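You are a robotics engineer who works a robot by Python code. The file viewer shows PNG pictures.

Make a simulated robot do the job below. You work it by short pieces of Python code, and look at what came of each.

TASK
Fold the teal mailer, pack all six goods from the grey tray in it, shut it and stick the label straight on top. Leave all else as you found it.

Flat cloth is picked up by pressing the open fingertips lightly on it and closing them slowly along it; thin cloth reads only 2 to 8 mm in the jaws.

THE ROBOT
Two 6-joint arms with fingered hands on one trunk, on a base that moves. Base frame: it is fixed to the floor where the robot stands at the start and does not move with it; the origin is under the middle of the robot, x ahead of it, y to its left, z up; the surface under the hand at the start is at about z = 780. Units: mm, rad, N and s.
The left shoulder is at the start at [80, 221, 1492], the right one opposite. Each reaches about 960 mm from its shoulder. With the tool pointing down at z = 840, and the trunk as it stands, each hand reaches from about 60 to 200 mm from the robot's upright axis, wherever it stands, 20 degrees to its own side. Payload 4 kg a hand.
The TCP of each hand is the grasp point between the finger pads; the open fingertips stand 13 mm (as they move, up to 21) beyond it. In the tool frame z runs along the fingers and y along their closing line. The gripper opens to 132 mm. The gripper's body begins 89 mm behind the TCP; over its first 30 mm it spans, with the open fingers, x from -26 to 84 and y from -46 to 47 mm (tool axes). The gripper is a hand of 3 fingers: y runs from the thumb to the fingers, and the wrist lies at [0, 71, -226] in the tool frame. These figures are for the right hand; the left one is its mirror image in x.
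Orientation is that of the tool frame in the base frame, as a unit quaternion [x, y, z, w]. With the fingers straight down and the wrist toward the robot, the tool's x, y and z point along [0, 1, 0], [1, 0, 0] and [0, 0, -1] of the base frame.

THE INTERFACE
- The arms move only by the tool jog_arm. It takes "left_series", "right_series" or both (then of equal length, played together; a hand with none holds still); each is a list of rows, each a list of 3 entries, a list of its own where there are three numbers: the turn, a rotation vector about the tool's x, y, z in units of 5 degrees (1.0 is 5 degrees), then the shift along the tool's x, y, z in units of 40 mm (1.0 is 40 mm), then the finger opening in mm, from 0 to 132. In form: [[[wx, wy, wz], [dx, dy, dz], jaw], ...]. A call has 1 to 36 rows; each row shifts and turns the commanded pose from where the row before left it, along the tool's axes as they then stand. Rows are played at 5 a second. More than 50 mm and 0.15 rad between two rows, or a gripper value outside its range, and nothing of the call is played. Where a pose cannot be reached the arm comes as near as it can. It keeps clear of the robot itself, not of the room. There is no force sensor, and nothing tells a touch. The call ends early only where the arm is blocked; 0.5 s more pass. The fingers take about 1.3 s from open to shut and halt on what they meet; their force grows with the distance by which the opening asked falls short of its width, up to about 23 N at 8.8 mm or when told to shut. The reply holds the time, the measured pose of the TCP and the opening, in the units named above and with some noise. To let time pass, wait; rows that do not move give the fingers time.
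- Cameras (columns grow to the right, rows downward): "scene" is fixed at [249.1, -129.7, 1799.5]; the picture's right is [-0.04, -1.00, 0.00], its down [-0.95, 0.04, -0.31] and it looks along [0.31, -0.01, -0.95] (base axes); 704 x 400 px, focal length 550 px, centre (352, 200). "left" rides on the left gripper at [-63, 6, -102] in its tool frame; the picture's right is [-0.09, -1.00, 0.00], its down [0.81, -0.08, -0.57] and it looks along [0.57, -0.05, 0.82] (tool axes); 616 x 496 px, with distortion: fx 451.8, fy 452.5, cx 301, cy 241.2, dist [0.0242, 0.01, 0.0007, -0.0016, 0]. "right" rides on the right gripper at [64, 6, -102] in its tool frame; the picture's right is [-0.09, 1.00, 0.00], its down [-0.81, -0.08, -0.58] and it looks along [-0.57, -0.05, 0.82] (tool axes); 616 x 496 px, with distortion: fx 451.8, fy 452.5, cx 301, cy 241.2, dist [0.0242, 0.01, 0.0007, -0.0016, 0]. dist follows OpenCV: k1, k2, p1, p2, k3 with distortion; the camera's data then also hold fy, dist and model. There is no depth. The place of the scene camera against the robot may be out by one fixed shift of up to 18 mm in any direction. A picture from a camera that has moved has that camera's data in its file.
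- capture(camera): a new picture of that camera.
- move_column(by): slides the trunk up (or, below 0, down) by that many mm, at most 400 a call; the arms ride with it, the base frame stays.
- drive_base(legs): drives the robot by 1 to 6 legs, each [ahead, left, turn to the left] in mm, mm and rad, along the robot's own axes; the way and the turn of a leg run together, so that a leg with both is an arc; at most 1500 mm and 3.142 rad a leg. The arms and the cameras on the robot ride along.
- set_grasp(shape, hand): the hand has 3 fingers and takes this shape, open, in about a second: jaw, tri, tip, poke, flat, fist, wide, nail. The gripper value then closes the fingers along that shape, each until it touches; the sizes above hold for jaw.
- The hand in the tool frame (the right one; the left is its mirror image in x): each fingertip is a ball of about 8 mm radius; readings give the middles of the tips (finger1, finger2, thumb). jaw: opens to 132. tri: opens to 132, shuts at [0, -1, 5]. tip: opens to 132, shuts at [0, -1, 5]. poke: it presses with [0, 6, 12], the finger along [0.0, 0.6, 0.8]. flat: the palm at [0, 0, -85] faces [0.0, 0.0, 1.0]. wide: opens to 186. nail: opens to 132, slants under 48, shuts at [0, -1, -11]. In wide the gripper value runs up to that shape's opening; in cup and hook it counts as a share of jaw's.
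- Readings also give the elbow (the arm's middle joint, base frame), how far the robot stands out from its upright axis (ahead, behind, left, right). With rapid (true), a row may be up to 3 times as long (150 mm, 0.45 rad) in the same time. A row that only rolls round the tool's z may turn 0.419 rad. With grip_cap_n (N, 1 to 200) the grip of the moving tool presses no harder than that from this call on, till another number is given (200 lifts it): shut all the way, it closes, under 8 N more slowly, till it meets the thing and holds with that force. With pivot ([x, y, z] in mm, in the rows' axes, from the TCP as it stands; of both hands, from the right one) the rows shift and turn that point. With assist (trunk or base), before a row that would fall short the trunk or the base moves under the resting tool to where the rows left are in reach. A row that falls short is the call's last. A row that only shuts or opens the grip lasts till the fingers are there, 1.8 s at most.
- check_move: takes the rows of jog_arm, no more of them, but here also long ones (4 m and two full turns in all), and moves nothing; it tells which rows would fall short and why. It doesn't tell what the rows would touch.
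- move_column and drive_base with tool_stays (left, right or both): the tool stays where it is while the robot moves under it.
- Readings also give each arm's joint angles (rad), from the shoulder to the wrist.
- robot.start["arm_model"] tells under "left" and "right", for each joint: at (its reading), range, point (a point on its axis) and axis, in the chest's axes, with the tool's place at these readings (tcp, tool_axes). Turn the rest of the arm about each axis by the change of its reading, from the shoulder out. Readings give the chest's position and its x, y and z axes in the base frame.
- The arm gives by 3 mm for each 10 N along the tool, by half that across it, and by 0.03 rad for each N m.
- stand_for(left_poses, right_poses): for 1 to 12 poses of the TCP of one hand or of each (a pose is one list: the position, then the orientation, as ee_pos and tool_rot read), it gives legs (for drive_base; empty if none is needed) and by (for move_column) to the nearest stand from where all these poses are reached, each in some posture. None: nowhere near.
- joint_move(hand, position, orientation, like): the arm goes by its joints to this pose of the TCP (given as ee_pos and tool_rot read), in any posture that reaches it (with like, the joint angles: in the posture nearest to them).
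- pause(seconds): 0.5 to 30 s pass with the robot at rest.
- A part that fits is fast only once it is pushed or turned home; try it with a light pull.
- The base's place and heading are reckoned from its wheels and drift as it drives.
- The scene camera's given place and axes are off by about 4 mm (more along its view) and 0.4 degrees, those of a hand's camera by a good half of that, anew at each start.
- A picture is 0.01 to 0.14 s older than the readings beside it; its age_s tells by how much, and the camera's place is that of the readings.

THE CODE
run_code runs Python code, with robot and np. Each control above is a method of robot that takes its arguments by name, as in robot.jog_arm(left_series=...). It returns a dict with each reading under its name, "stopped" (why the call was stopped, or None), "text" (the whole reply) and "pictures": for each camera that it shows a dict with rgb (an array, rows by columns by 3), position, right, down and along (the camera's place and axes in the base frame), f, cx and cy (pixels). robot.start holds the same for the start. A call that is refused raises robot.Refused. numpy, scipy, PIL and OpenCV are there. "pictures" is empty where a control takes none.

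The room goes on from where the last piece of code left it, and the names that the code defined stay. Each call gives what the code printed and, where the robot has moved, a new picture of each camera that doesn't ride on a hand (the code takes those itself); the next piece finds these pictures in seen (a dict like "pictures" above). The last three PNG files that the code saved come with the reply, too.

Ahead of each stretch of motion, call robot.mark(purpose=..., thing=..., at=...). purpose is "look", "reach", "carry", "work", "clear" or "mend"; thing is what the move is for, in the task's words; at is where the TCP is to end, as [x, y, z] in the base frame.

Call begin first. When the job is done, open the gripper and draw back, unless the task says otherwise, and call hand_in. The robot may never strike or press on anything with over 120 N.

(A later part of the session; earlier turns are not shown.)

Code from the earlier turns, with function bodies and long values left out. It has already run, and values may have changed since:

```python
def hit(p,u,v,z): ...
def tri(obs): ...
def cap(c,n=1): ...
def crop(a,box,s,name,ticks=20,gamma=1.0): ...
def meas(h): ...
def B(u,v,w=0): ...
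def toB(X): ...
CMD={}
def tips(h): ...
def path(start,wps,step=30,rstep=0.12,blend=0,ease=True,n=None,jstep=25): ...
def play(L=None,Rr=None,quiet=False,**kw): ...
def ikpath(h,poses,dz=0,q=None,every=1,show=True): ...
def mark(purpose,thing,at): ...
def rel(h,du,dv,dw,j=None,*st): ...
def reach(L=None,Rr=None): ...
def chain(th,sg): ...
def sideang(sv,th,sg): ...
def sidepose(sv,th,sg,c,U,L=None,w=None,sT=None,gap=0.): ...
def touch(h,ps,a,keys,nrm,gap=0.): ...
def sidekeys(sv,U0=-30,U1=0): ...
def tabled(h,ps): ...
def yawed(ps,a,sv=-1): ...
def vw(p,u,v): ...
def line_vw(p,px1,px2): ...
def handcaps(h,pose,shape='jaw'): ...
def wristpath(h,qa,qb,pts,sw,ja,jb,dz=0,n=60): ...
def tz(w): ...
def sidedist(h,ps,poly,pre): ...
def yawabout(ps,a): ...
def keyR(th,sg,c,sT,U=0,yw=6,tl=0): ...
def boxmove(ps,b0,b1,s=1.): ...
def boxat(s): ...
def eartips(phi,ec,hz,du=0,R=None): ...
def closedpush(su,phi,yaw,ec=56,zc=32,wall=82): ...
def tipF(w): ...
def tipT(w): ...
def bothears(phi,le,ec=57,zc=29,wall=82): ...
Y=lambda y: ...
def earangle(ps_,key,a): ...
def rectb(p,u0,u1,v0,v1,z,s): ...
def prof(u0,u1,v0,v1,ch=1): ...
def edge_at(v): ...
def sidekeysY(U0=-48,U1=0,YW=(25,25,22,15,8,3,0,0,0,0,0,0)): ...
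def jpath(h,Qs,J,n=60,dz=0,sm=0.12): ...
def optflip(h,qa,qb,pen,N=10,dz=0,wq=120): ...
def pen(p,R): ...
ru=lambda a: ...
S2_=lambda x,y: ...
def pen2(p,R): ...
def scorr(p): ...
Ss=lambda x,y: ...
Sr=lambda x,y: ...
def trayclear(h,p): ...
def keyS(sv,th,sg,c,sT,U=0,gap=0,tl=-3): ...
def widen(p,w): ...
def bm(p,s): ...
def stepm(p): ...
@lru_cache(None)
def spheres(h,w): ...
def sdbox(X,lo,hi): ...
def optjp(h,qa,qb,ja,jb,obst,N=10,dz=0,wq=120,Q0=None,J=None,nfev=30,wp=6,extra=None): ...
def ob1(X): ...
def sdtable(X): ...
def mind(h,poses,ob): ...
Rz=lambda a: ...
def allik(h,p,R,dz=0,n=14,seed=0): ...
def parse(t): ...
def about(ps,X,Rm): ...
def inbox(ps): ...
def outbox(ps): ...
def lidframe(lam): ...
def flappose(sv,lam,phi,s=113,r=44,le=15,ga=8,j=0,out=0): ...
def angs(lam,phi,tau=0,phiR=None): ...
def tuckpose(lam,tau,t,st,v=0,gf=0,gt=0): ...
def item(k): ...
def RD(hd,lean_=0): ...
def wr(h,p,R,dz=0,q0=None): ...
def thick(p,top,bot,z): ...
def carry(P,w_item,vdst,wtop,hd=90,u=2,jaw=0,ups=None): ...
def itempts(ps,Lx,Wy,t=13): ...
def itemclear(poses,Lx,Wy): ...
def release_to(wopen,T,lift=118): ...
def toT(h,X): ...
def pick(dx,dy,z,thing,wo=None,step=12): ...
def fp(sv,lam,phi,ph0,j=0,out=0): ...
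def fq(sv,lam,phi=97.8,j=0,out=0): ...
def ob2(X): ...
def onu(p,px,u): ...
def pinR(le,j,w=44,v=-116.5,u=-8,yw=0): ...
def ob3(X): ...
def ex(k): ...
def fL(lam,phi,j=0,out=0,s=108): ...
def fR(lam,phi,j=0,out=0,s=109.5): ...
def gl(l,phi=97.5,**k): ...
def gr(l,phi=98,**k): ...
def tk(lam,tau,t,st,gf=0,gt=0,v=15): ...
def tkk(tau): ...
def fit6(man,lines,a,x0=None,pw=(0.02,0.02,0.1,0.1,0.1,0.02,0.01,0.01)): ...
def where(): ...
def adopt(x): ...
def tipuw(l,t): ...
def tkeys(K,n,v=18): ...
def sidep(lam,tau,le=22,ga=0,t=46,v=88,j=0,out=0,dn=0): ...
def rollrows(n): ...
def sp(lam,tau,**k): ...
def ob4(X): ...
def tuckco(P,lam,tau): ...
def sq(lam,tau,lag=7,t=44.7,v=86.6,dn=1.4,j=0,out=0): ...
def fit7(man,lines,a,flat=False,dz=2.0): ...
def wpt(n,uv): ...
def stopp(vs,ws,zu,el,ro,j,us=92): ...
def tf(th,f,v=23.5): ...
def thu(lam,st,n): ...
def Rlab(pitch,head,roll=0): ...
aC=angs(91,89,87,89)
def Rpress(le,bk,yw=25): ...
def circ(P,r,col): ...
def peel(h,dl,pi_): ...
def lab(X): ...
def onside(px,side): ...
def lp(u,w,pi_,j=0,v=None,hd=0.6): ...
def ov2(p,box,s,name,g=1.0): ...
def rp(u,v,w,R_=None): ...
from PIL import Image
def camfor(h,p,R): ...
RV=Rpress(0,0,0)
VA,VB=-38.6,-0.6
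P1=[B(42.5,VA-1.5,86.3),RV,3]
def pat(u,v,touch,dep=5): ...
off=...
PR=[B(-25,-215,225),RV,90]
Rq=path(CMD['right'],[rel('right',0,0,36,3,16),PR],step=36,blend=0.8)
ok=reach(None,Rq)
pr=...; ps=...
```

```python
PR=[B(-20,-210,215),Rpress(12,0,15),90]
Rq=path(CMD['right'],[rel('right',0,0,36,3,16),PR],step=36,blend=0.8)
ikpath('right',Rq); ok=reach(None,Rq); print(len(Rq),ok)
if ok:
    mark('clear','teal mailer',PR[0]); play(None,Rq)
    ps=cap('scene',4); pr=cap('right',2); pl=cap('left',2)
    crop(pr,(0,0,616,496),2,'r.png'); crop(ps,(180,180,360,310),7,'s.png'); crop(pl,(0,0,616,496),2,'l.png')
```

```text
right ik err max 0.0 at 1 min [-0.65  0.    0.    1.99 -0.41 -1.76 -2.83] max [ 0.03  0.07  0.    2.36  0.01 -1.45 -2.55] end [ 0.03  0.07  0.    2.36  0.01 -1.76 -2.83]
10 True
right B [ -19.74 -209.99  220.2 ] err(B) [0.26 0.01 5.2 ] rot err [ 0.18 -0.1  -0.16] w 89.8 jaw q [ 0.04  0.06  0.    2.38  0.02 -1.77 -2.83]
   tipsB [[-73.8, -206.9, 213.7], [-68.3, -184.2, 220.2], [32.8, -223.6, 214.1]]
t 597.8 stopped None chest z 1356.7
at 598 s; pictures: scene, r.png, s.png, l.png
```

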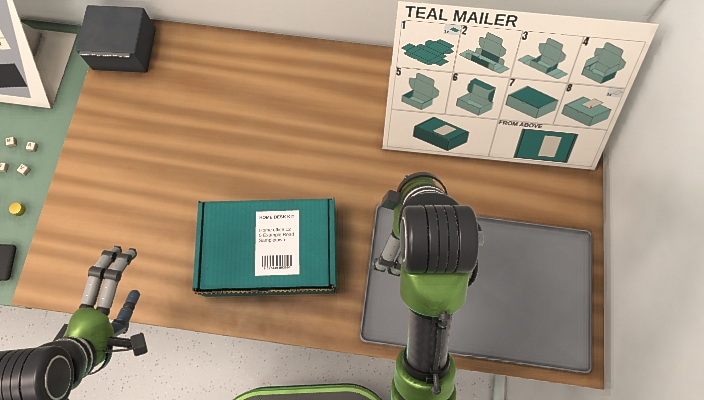

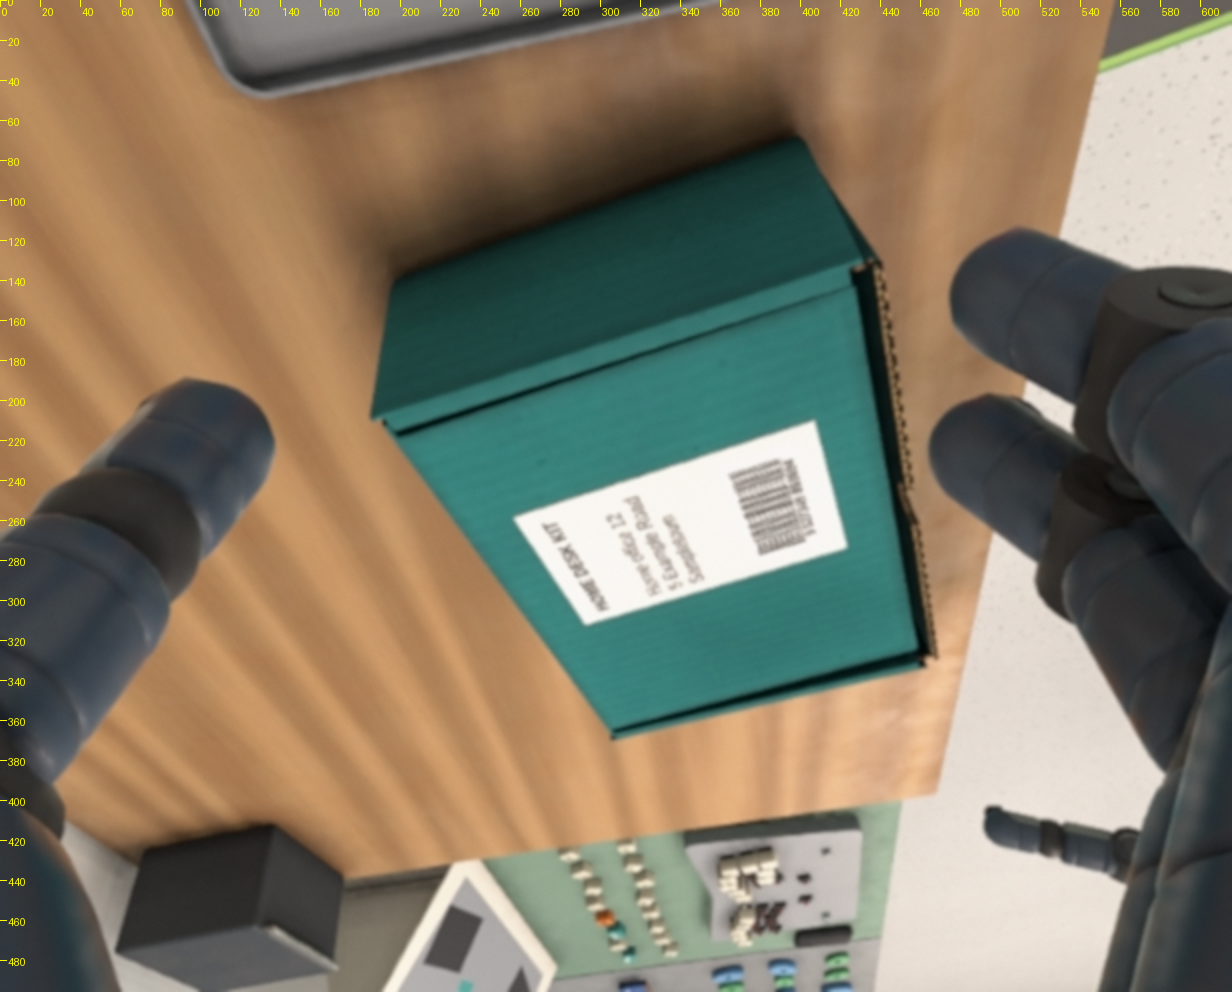

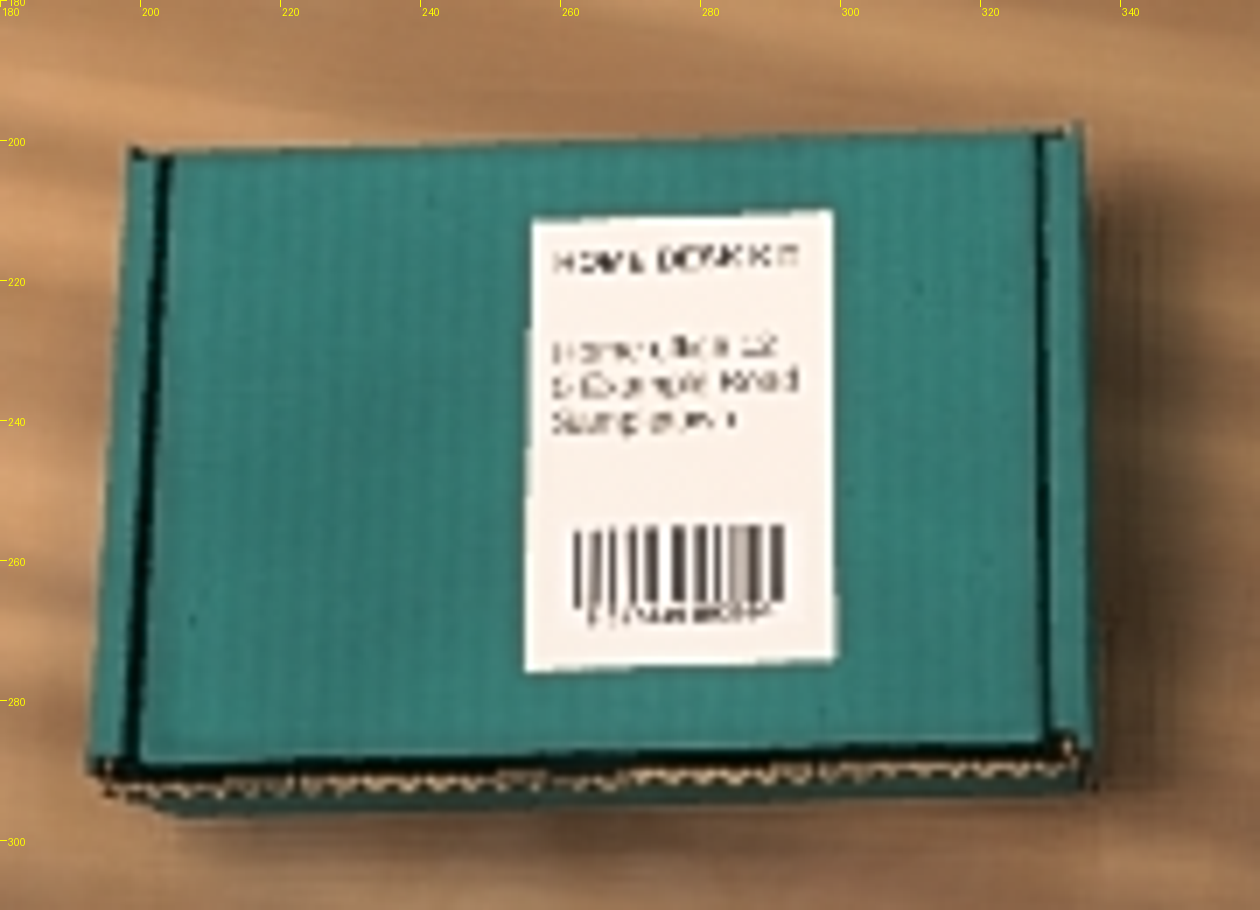

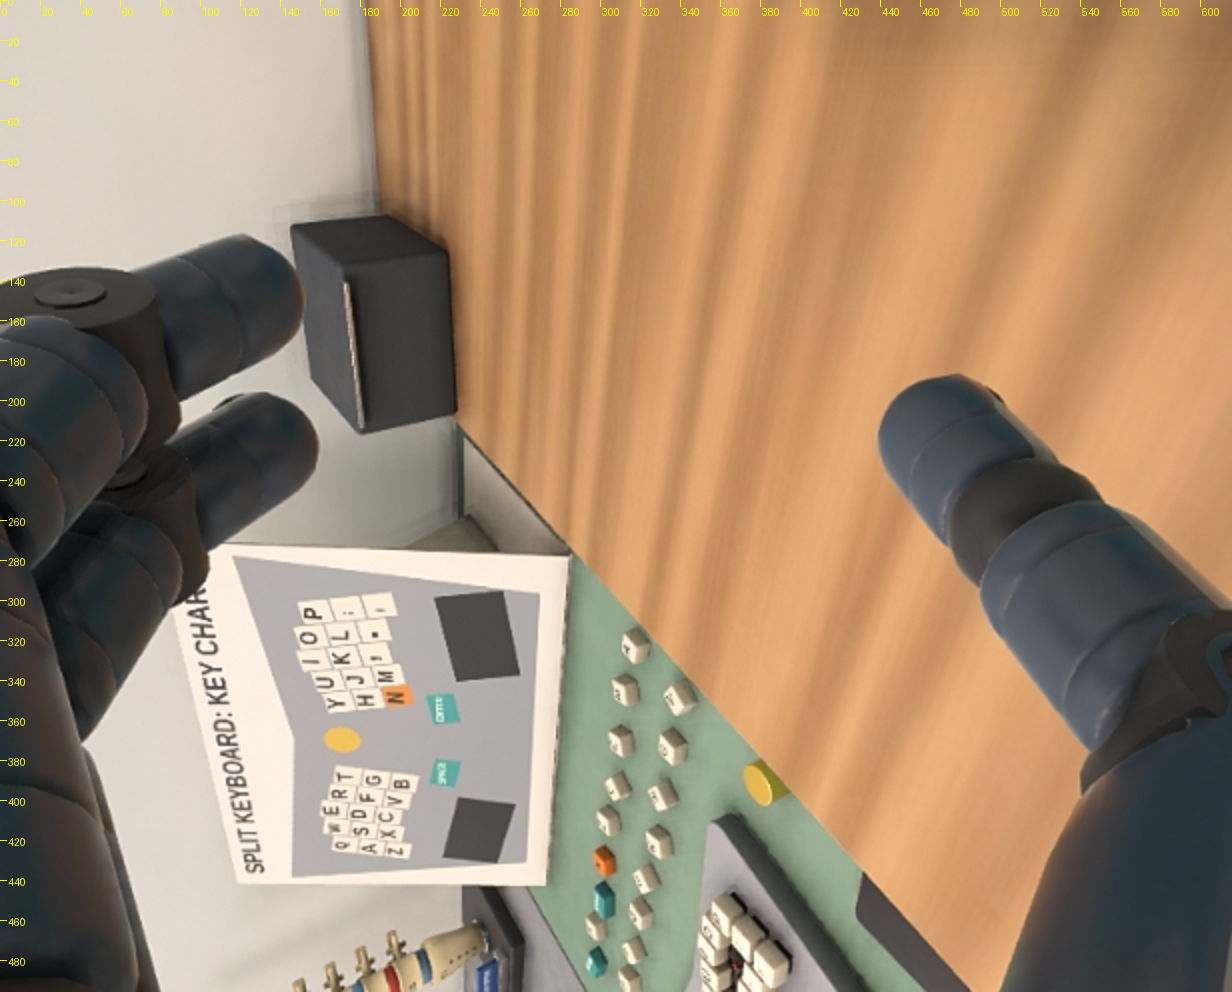

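```python
sc=scorr(ps)
Lc={}
for nm,a,b in [('farL',(292,312),(256,211.2)),('farR',(256.5,258.7),(298.9,209.8)),('nearR',(407.3,210.5),(299.6,274.2)),('nearL',(424,273.7),(254.8,275.9)),
               ('lidFR',(426.5,144),(328.4,285.6)),('lidFL',(458,324.5),(199.9,289)),('lidBR',(200,218),(329,199)),('lidBL',(307,365),(204.5,202.2))]:
    X,e=tri([(pr,*a),(sc,*b)]); Lc[nm]=toB(X); print(nm,np.round(Lc[nm],1),e)
def an(a,b): v=Lc[b]-Lc[a]; return round(float(np.degrees(np.arctan2(v[1],v[0]))),2)
print('label sides',an('nearL','farL'),an('nearR','farR'),'lid sides',an('lidFL','lidBL'),an('lidFR','lidBR'))
print('label ends',an('farR','farL'),an('nearR','nearL'),'lid ends',an('lidBR','lidBL'),an('lidFR','lidFL'))
crop(pr,(370,50,500,350),5,'r.png',20,0.7)
s0=robot.start['pictures']['scene']['rgb']
Image.fromarray(np.vstack([s0,ps['rgb'].astype(np.uint8)])).resize((1056,1200),Image.LANCZOS).save('s.png')
crop(ps,(380,0,660,175),5,'i.png')
```

```text
farL [60.2 18.2 81. ] [array([ 0.4, -0.3]), array([ 0. , -0.2])]
farR [ 60.1 -58.2  81.2] [array([ 0.2, -0.2]), array([ 0. , -0.1])]
nearR [-55.1 -59.   78.6] [array([ 0.3, -0.3]), array([-0. , -0.1])]
nearL [-55.6  18.2  77.9] [array([ 0.2, -0.2]), array([-0. , -0.1])]
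lidFR [ -76.  -108.2   76.5] [array([ 0.2, -0.3]), array([-0. , -0.1])]
lidFL [-74.9 111.9  76.5] [array([ 0.4, -0.3]), array([-0. , -0.2])]
lidBR [  78.  -112.2   82.1] [array([-0.4,  0.1]), array([-0. ,  0.2])]
lidBL [ 79.  110.6  82.1] [array([-0.1, -0. ]), array([0. , 0.1])]
label sides 0.02 0.39 lid sides -0.48 -1.48
label ends 89.98 90.37 lid ends 89.74 89.7
at 598 s; pictures: r.png, s.png, i.png
```

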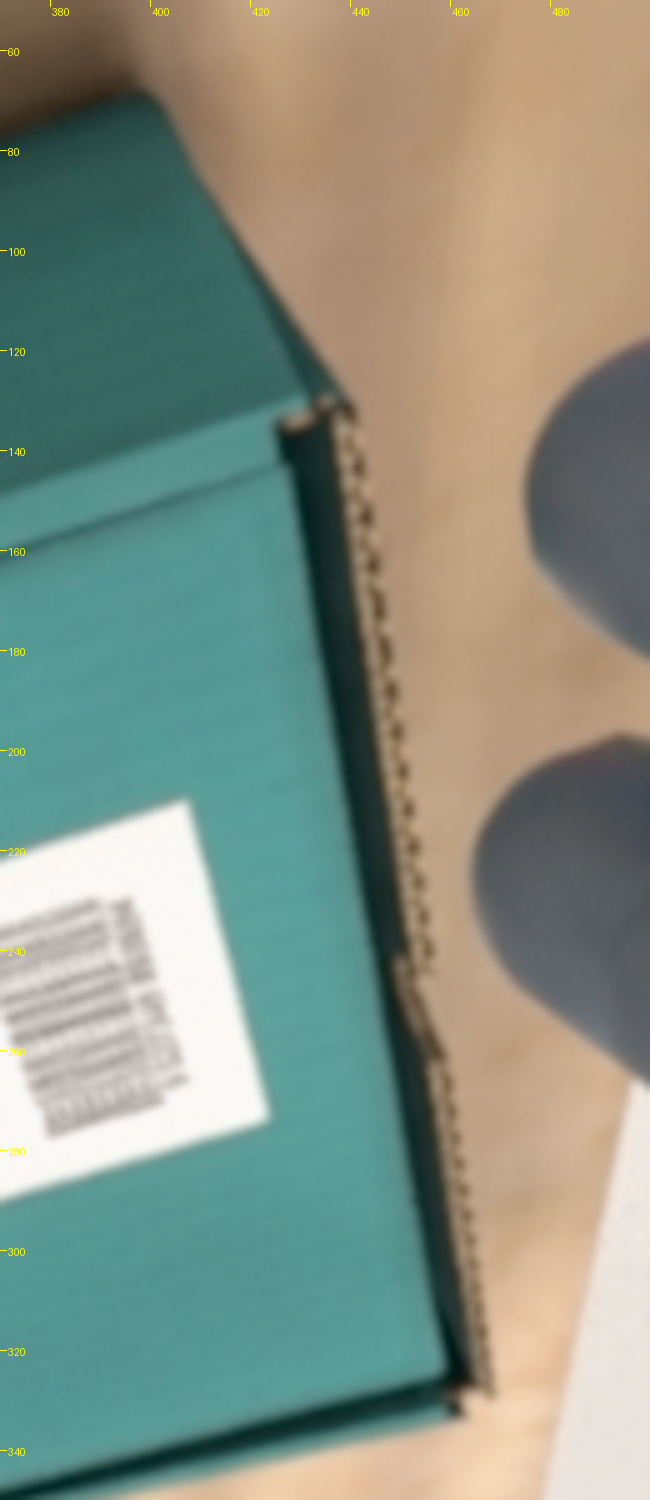

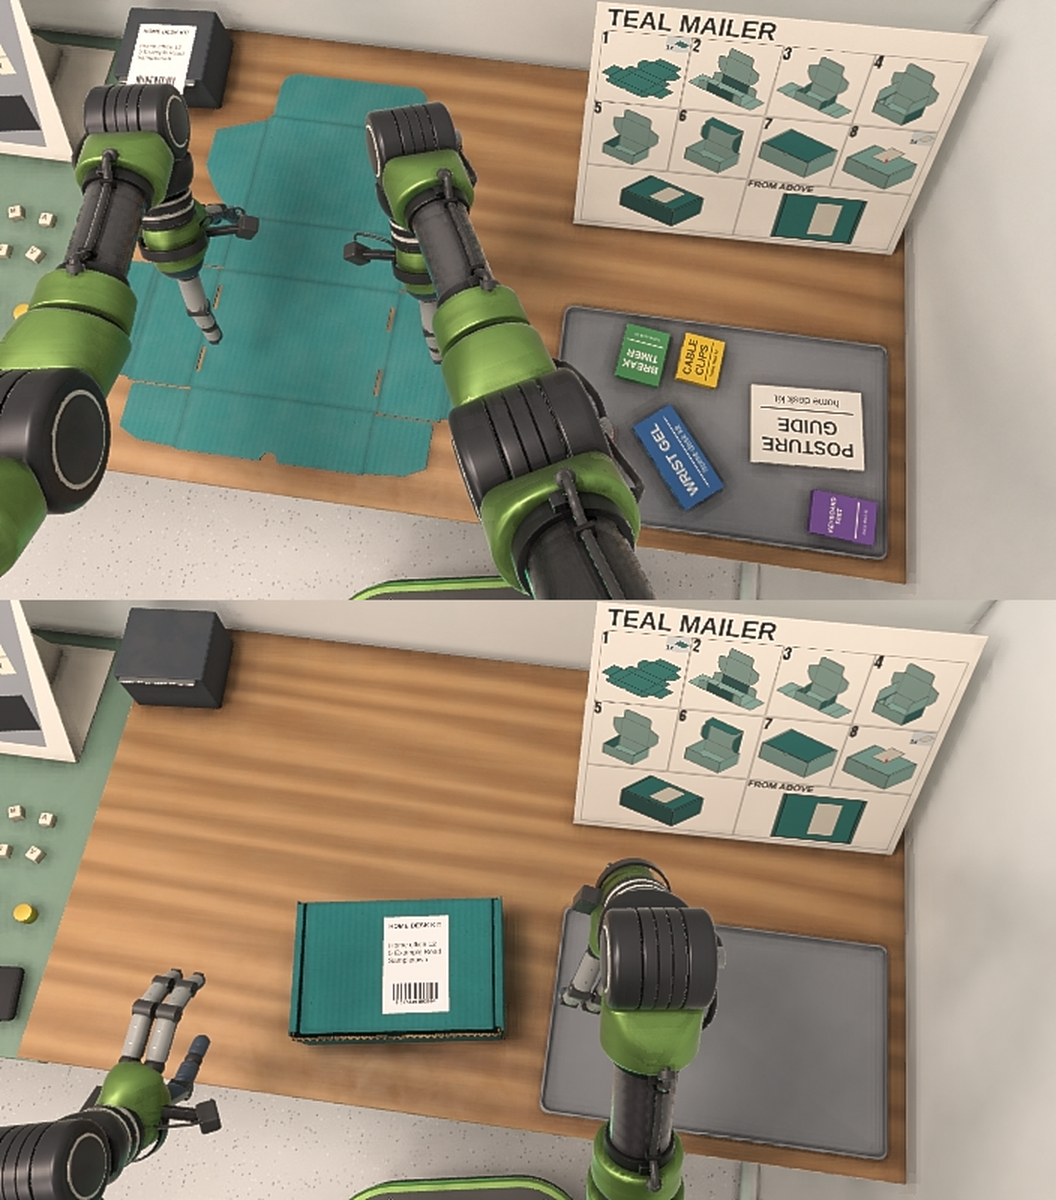

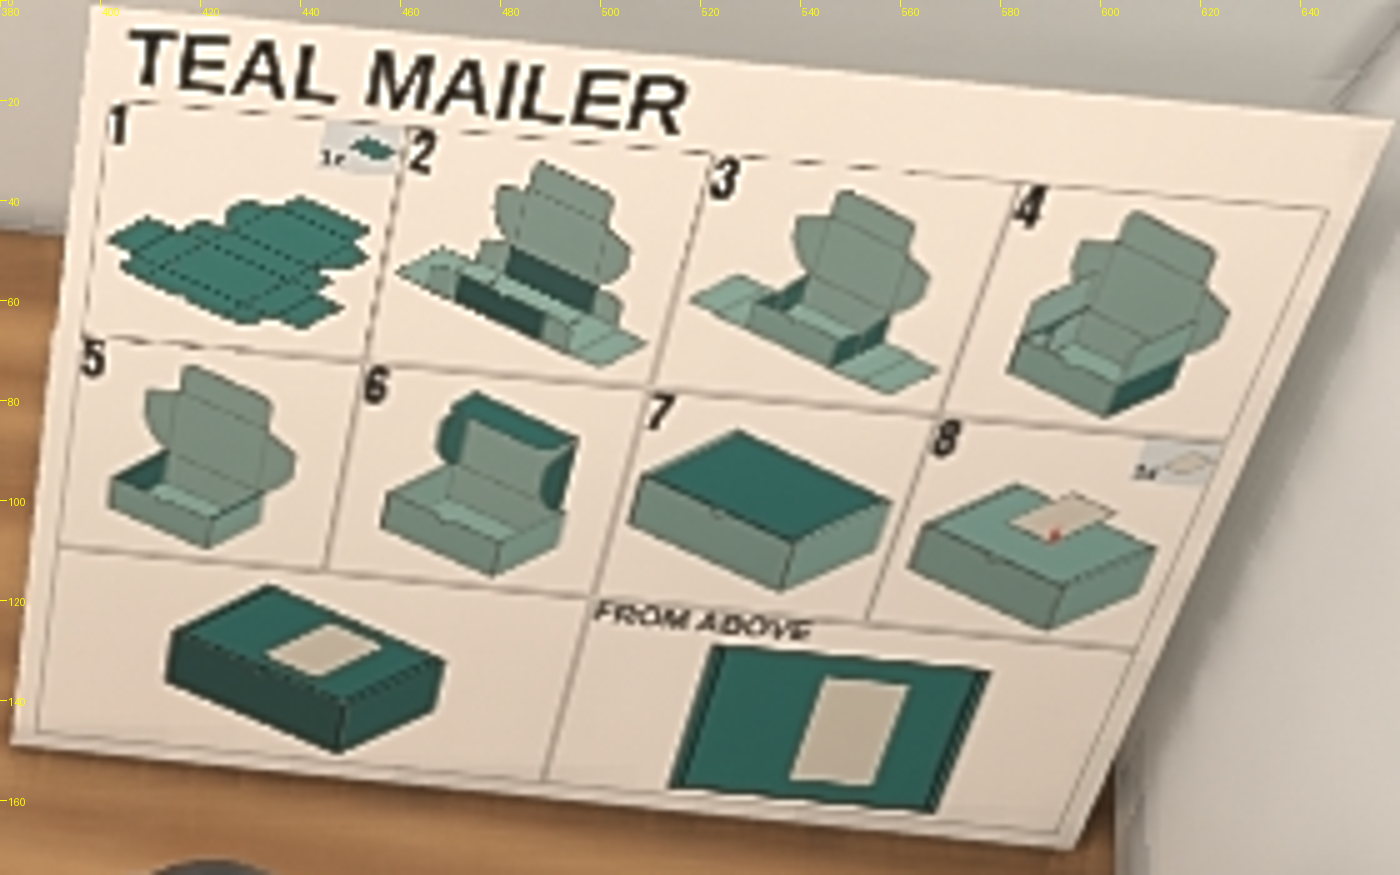

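```python
print(aC)
for nm,a in [('F top R',(439.5,131.5)),('F top mid',(453,230)),('F top L',(467,328))]:
    print(nm,np.round(toB(hit(pr,*a,861.5)),1))
print('F foot R',np.round(toB(hit(pr,400,68.5,781)),1),'back foot R',np.round(toB(hit(pr,196,141,781)),1),'side top front',np.round(toB(hit(pr,431.5,130,861.5)),1),'side top back',np.round(toB(hit(pr,185.5,208,861.5)),1))
for nm,a in [('sF top R',(325,290.2)),('sF top L',(205,293.2))]: print(nm,np.round(toB(hit(sc,*a,861.5)),1))
for nm,a in [('sF foot R',(325,293.8)),('sF foot L',(210,296.6))]: print(nm,np.round(toB(hit(sc,*a,781)),1))
```

```text
{'F': 88, 'eFR': 90, 'eFL': 90, 'B': 90, 'lid': 91, 'dR': 89, 'eBR': 90, 'eBL': 90, 'sR': 90, 'rR': 90.0, 'iR': 90.0, 'dL': 89, 'tuck': 87, 'sL': 90, 'rL': 90.0, 'iL': 90.0}
F top R [ -83.6 -118.    81.5]
F top mid [-82.6 -28.9  81.5]
F top L [-81.2 113.6  81.5]
F foot R [ -78.2 -119.9    1. ] back foot R [  83.7 -121.1    1. ] side top front [ -79.3 -120.9   81.5] side top back [  82.2 -123.3   81.5]
sF top R [ -84.7 -102.6   81.5]
sF top L [-83.5 101.4  81.5]
sF foot R [-78.9 -98.9   1. ]
sF foot L [-77.5 112.9   1. ]
at 598 s; pictures: none, as the robot has not moved
```

```python
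robot.pause(seconds=4)
ps2=cap('scene',4); pr2=cap('right',2)
import cv2
def g(p): return cv2.GaussianBlur(p['rgb'].astype(np.float32).mean(2),(0,0),1)
for a,b,bx in ((ps,ps2,(185,190,345,305)),(pr,pr2,(180,60,475,375))):
    A=g(a)[bx[1]:bx[3],bx[0]:bx[2]]; Bq=g(b)[bx[1]:bx[3],bx[0]:bx[2]]; D=np.abs(A-Bq*A.mean()/Bq.mean()); print(D.mean(),D.max())
crop(pr2,(160,40,500,400),3,'r.png')
```

```text
0.13146847 1.4005051
1.2626039 25.105347
at 602 s; pictures: scene, r.png
```

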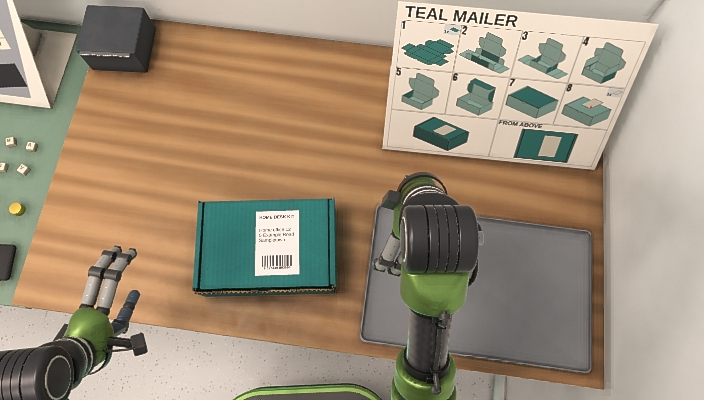

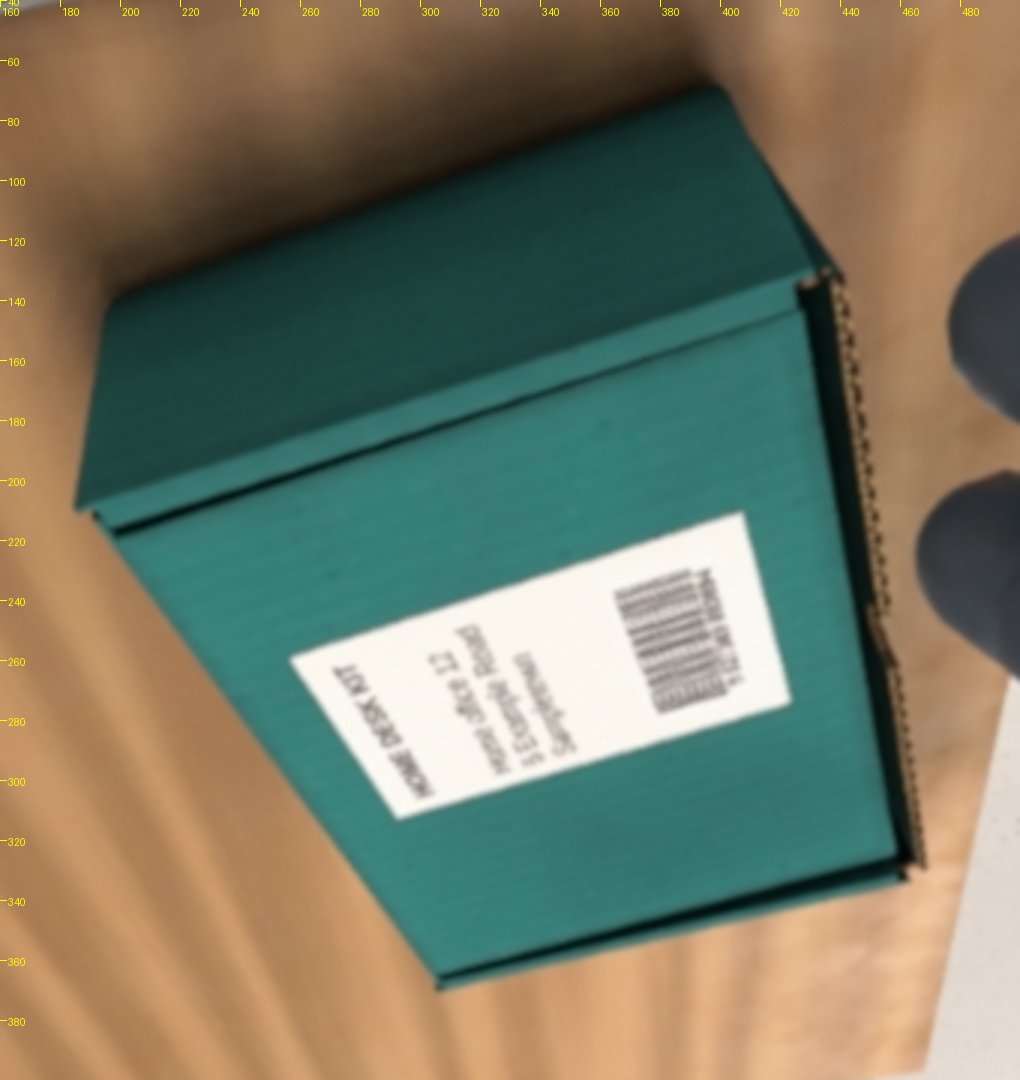

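Request:
hand_in()

```text
Handed in.
```

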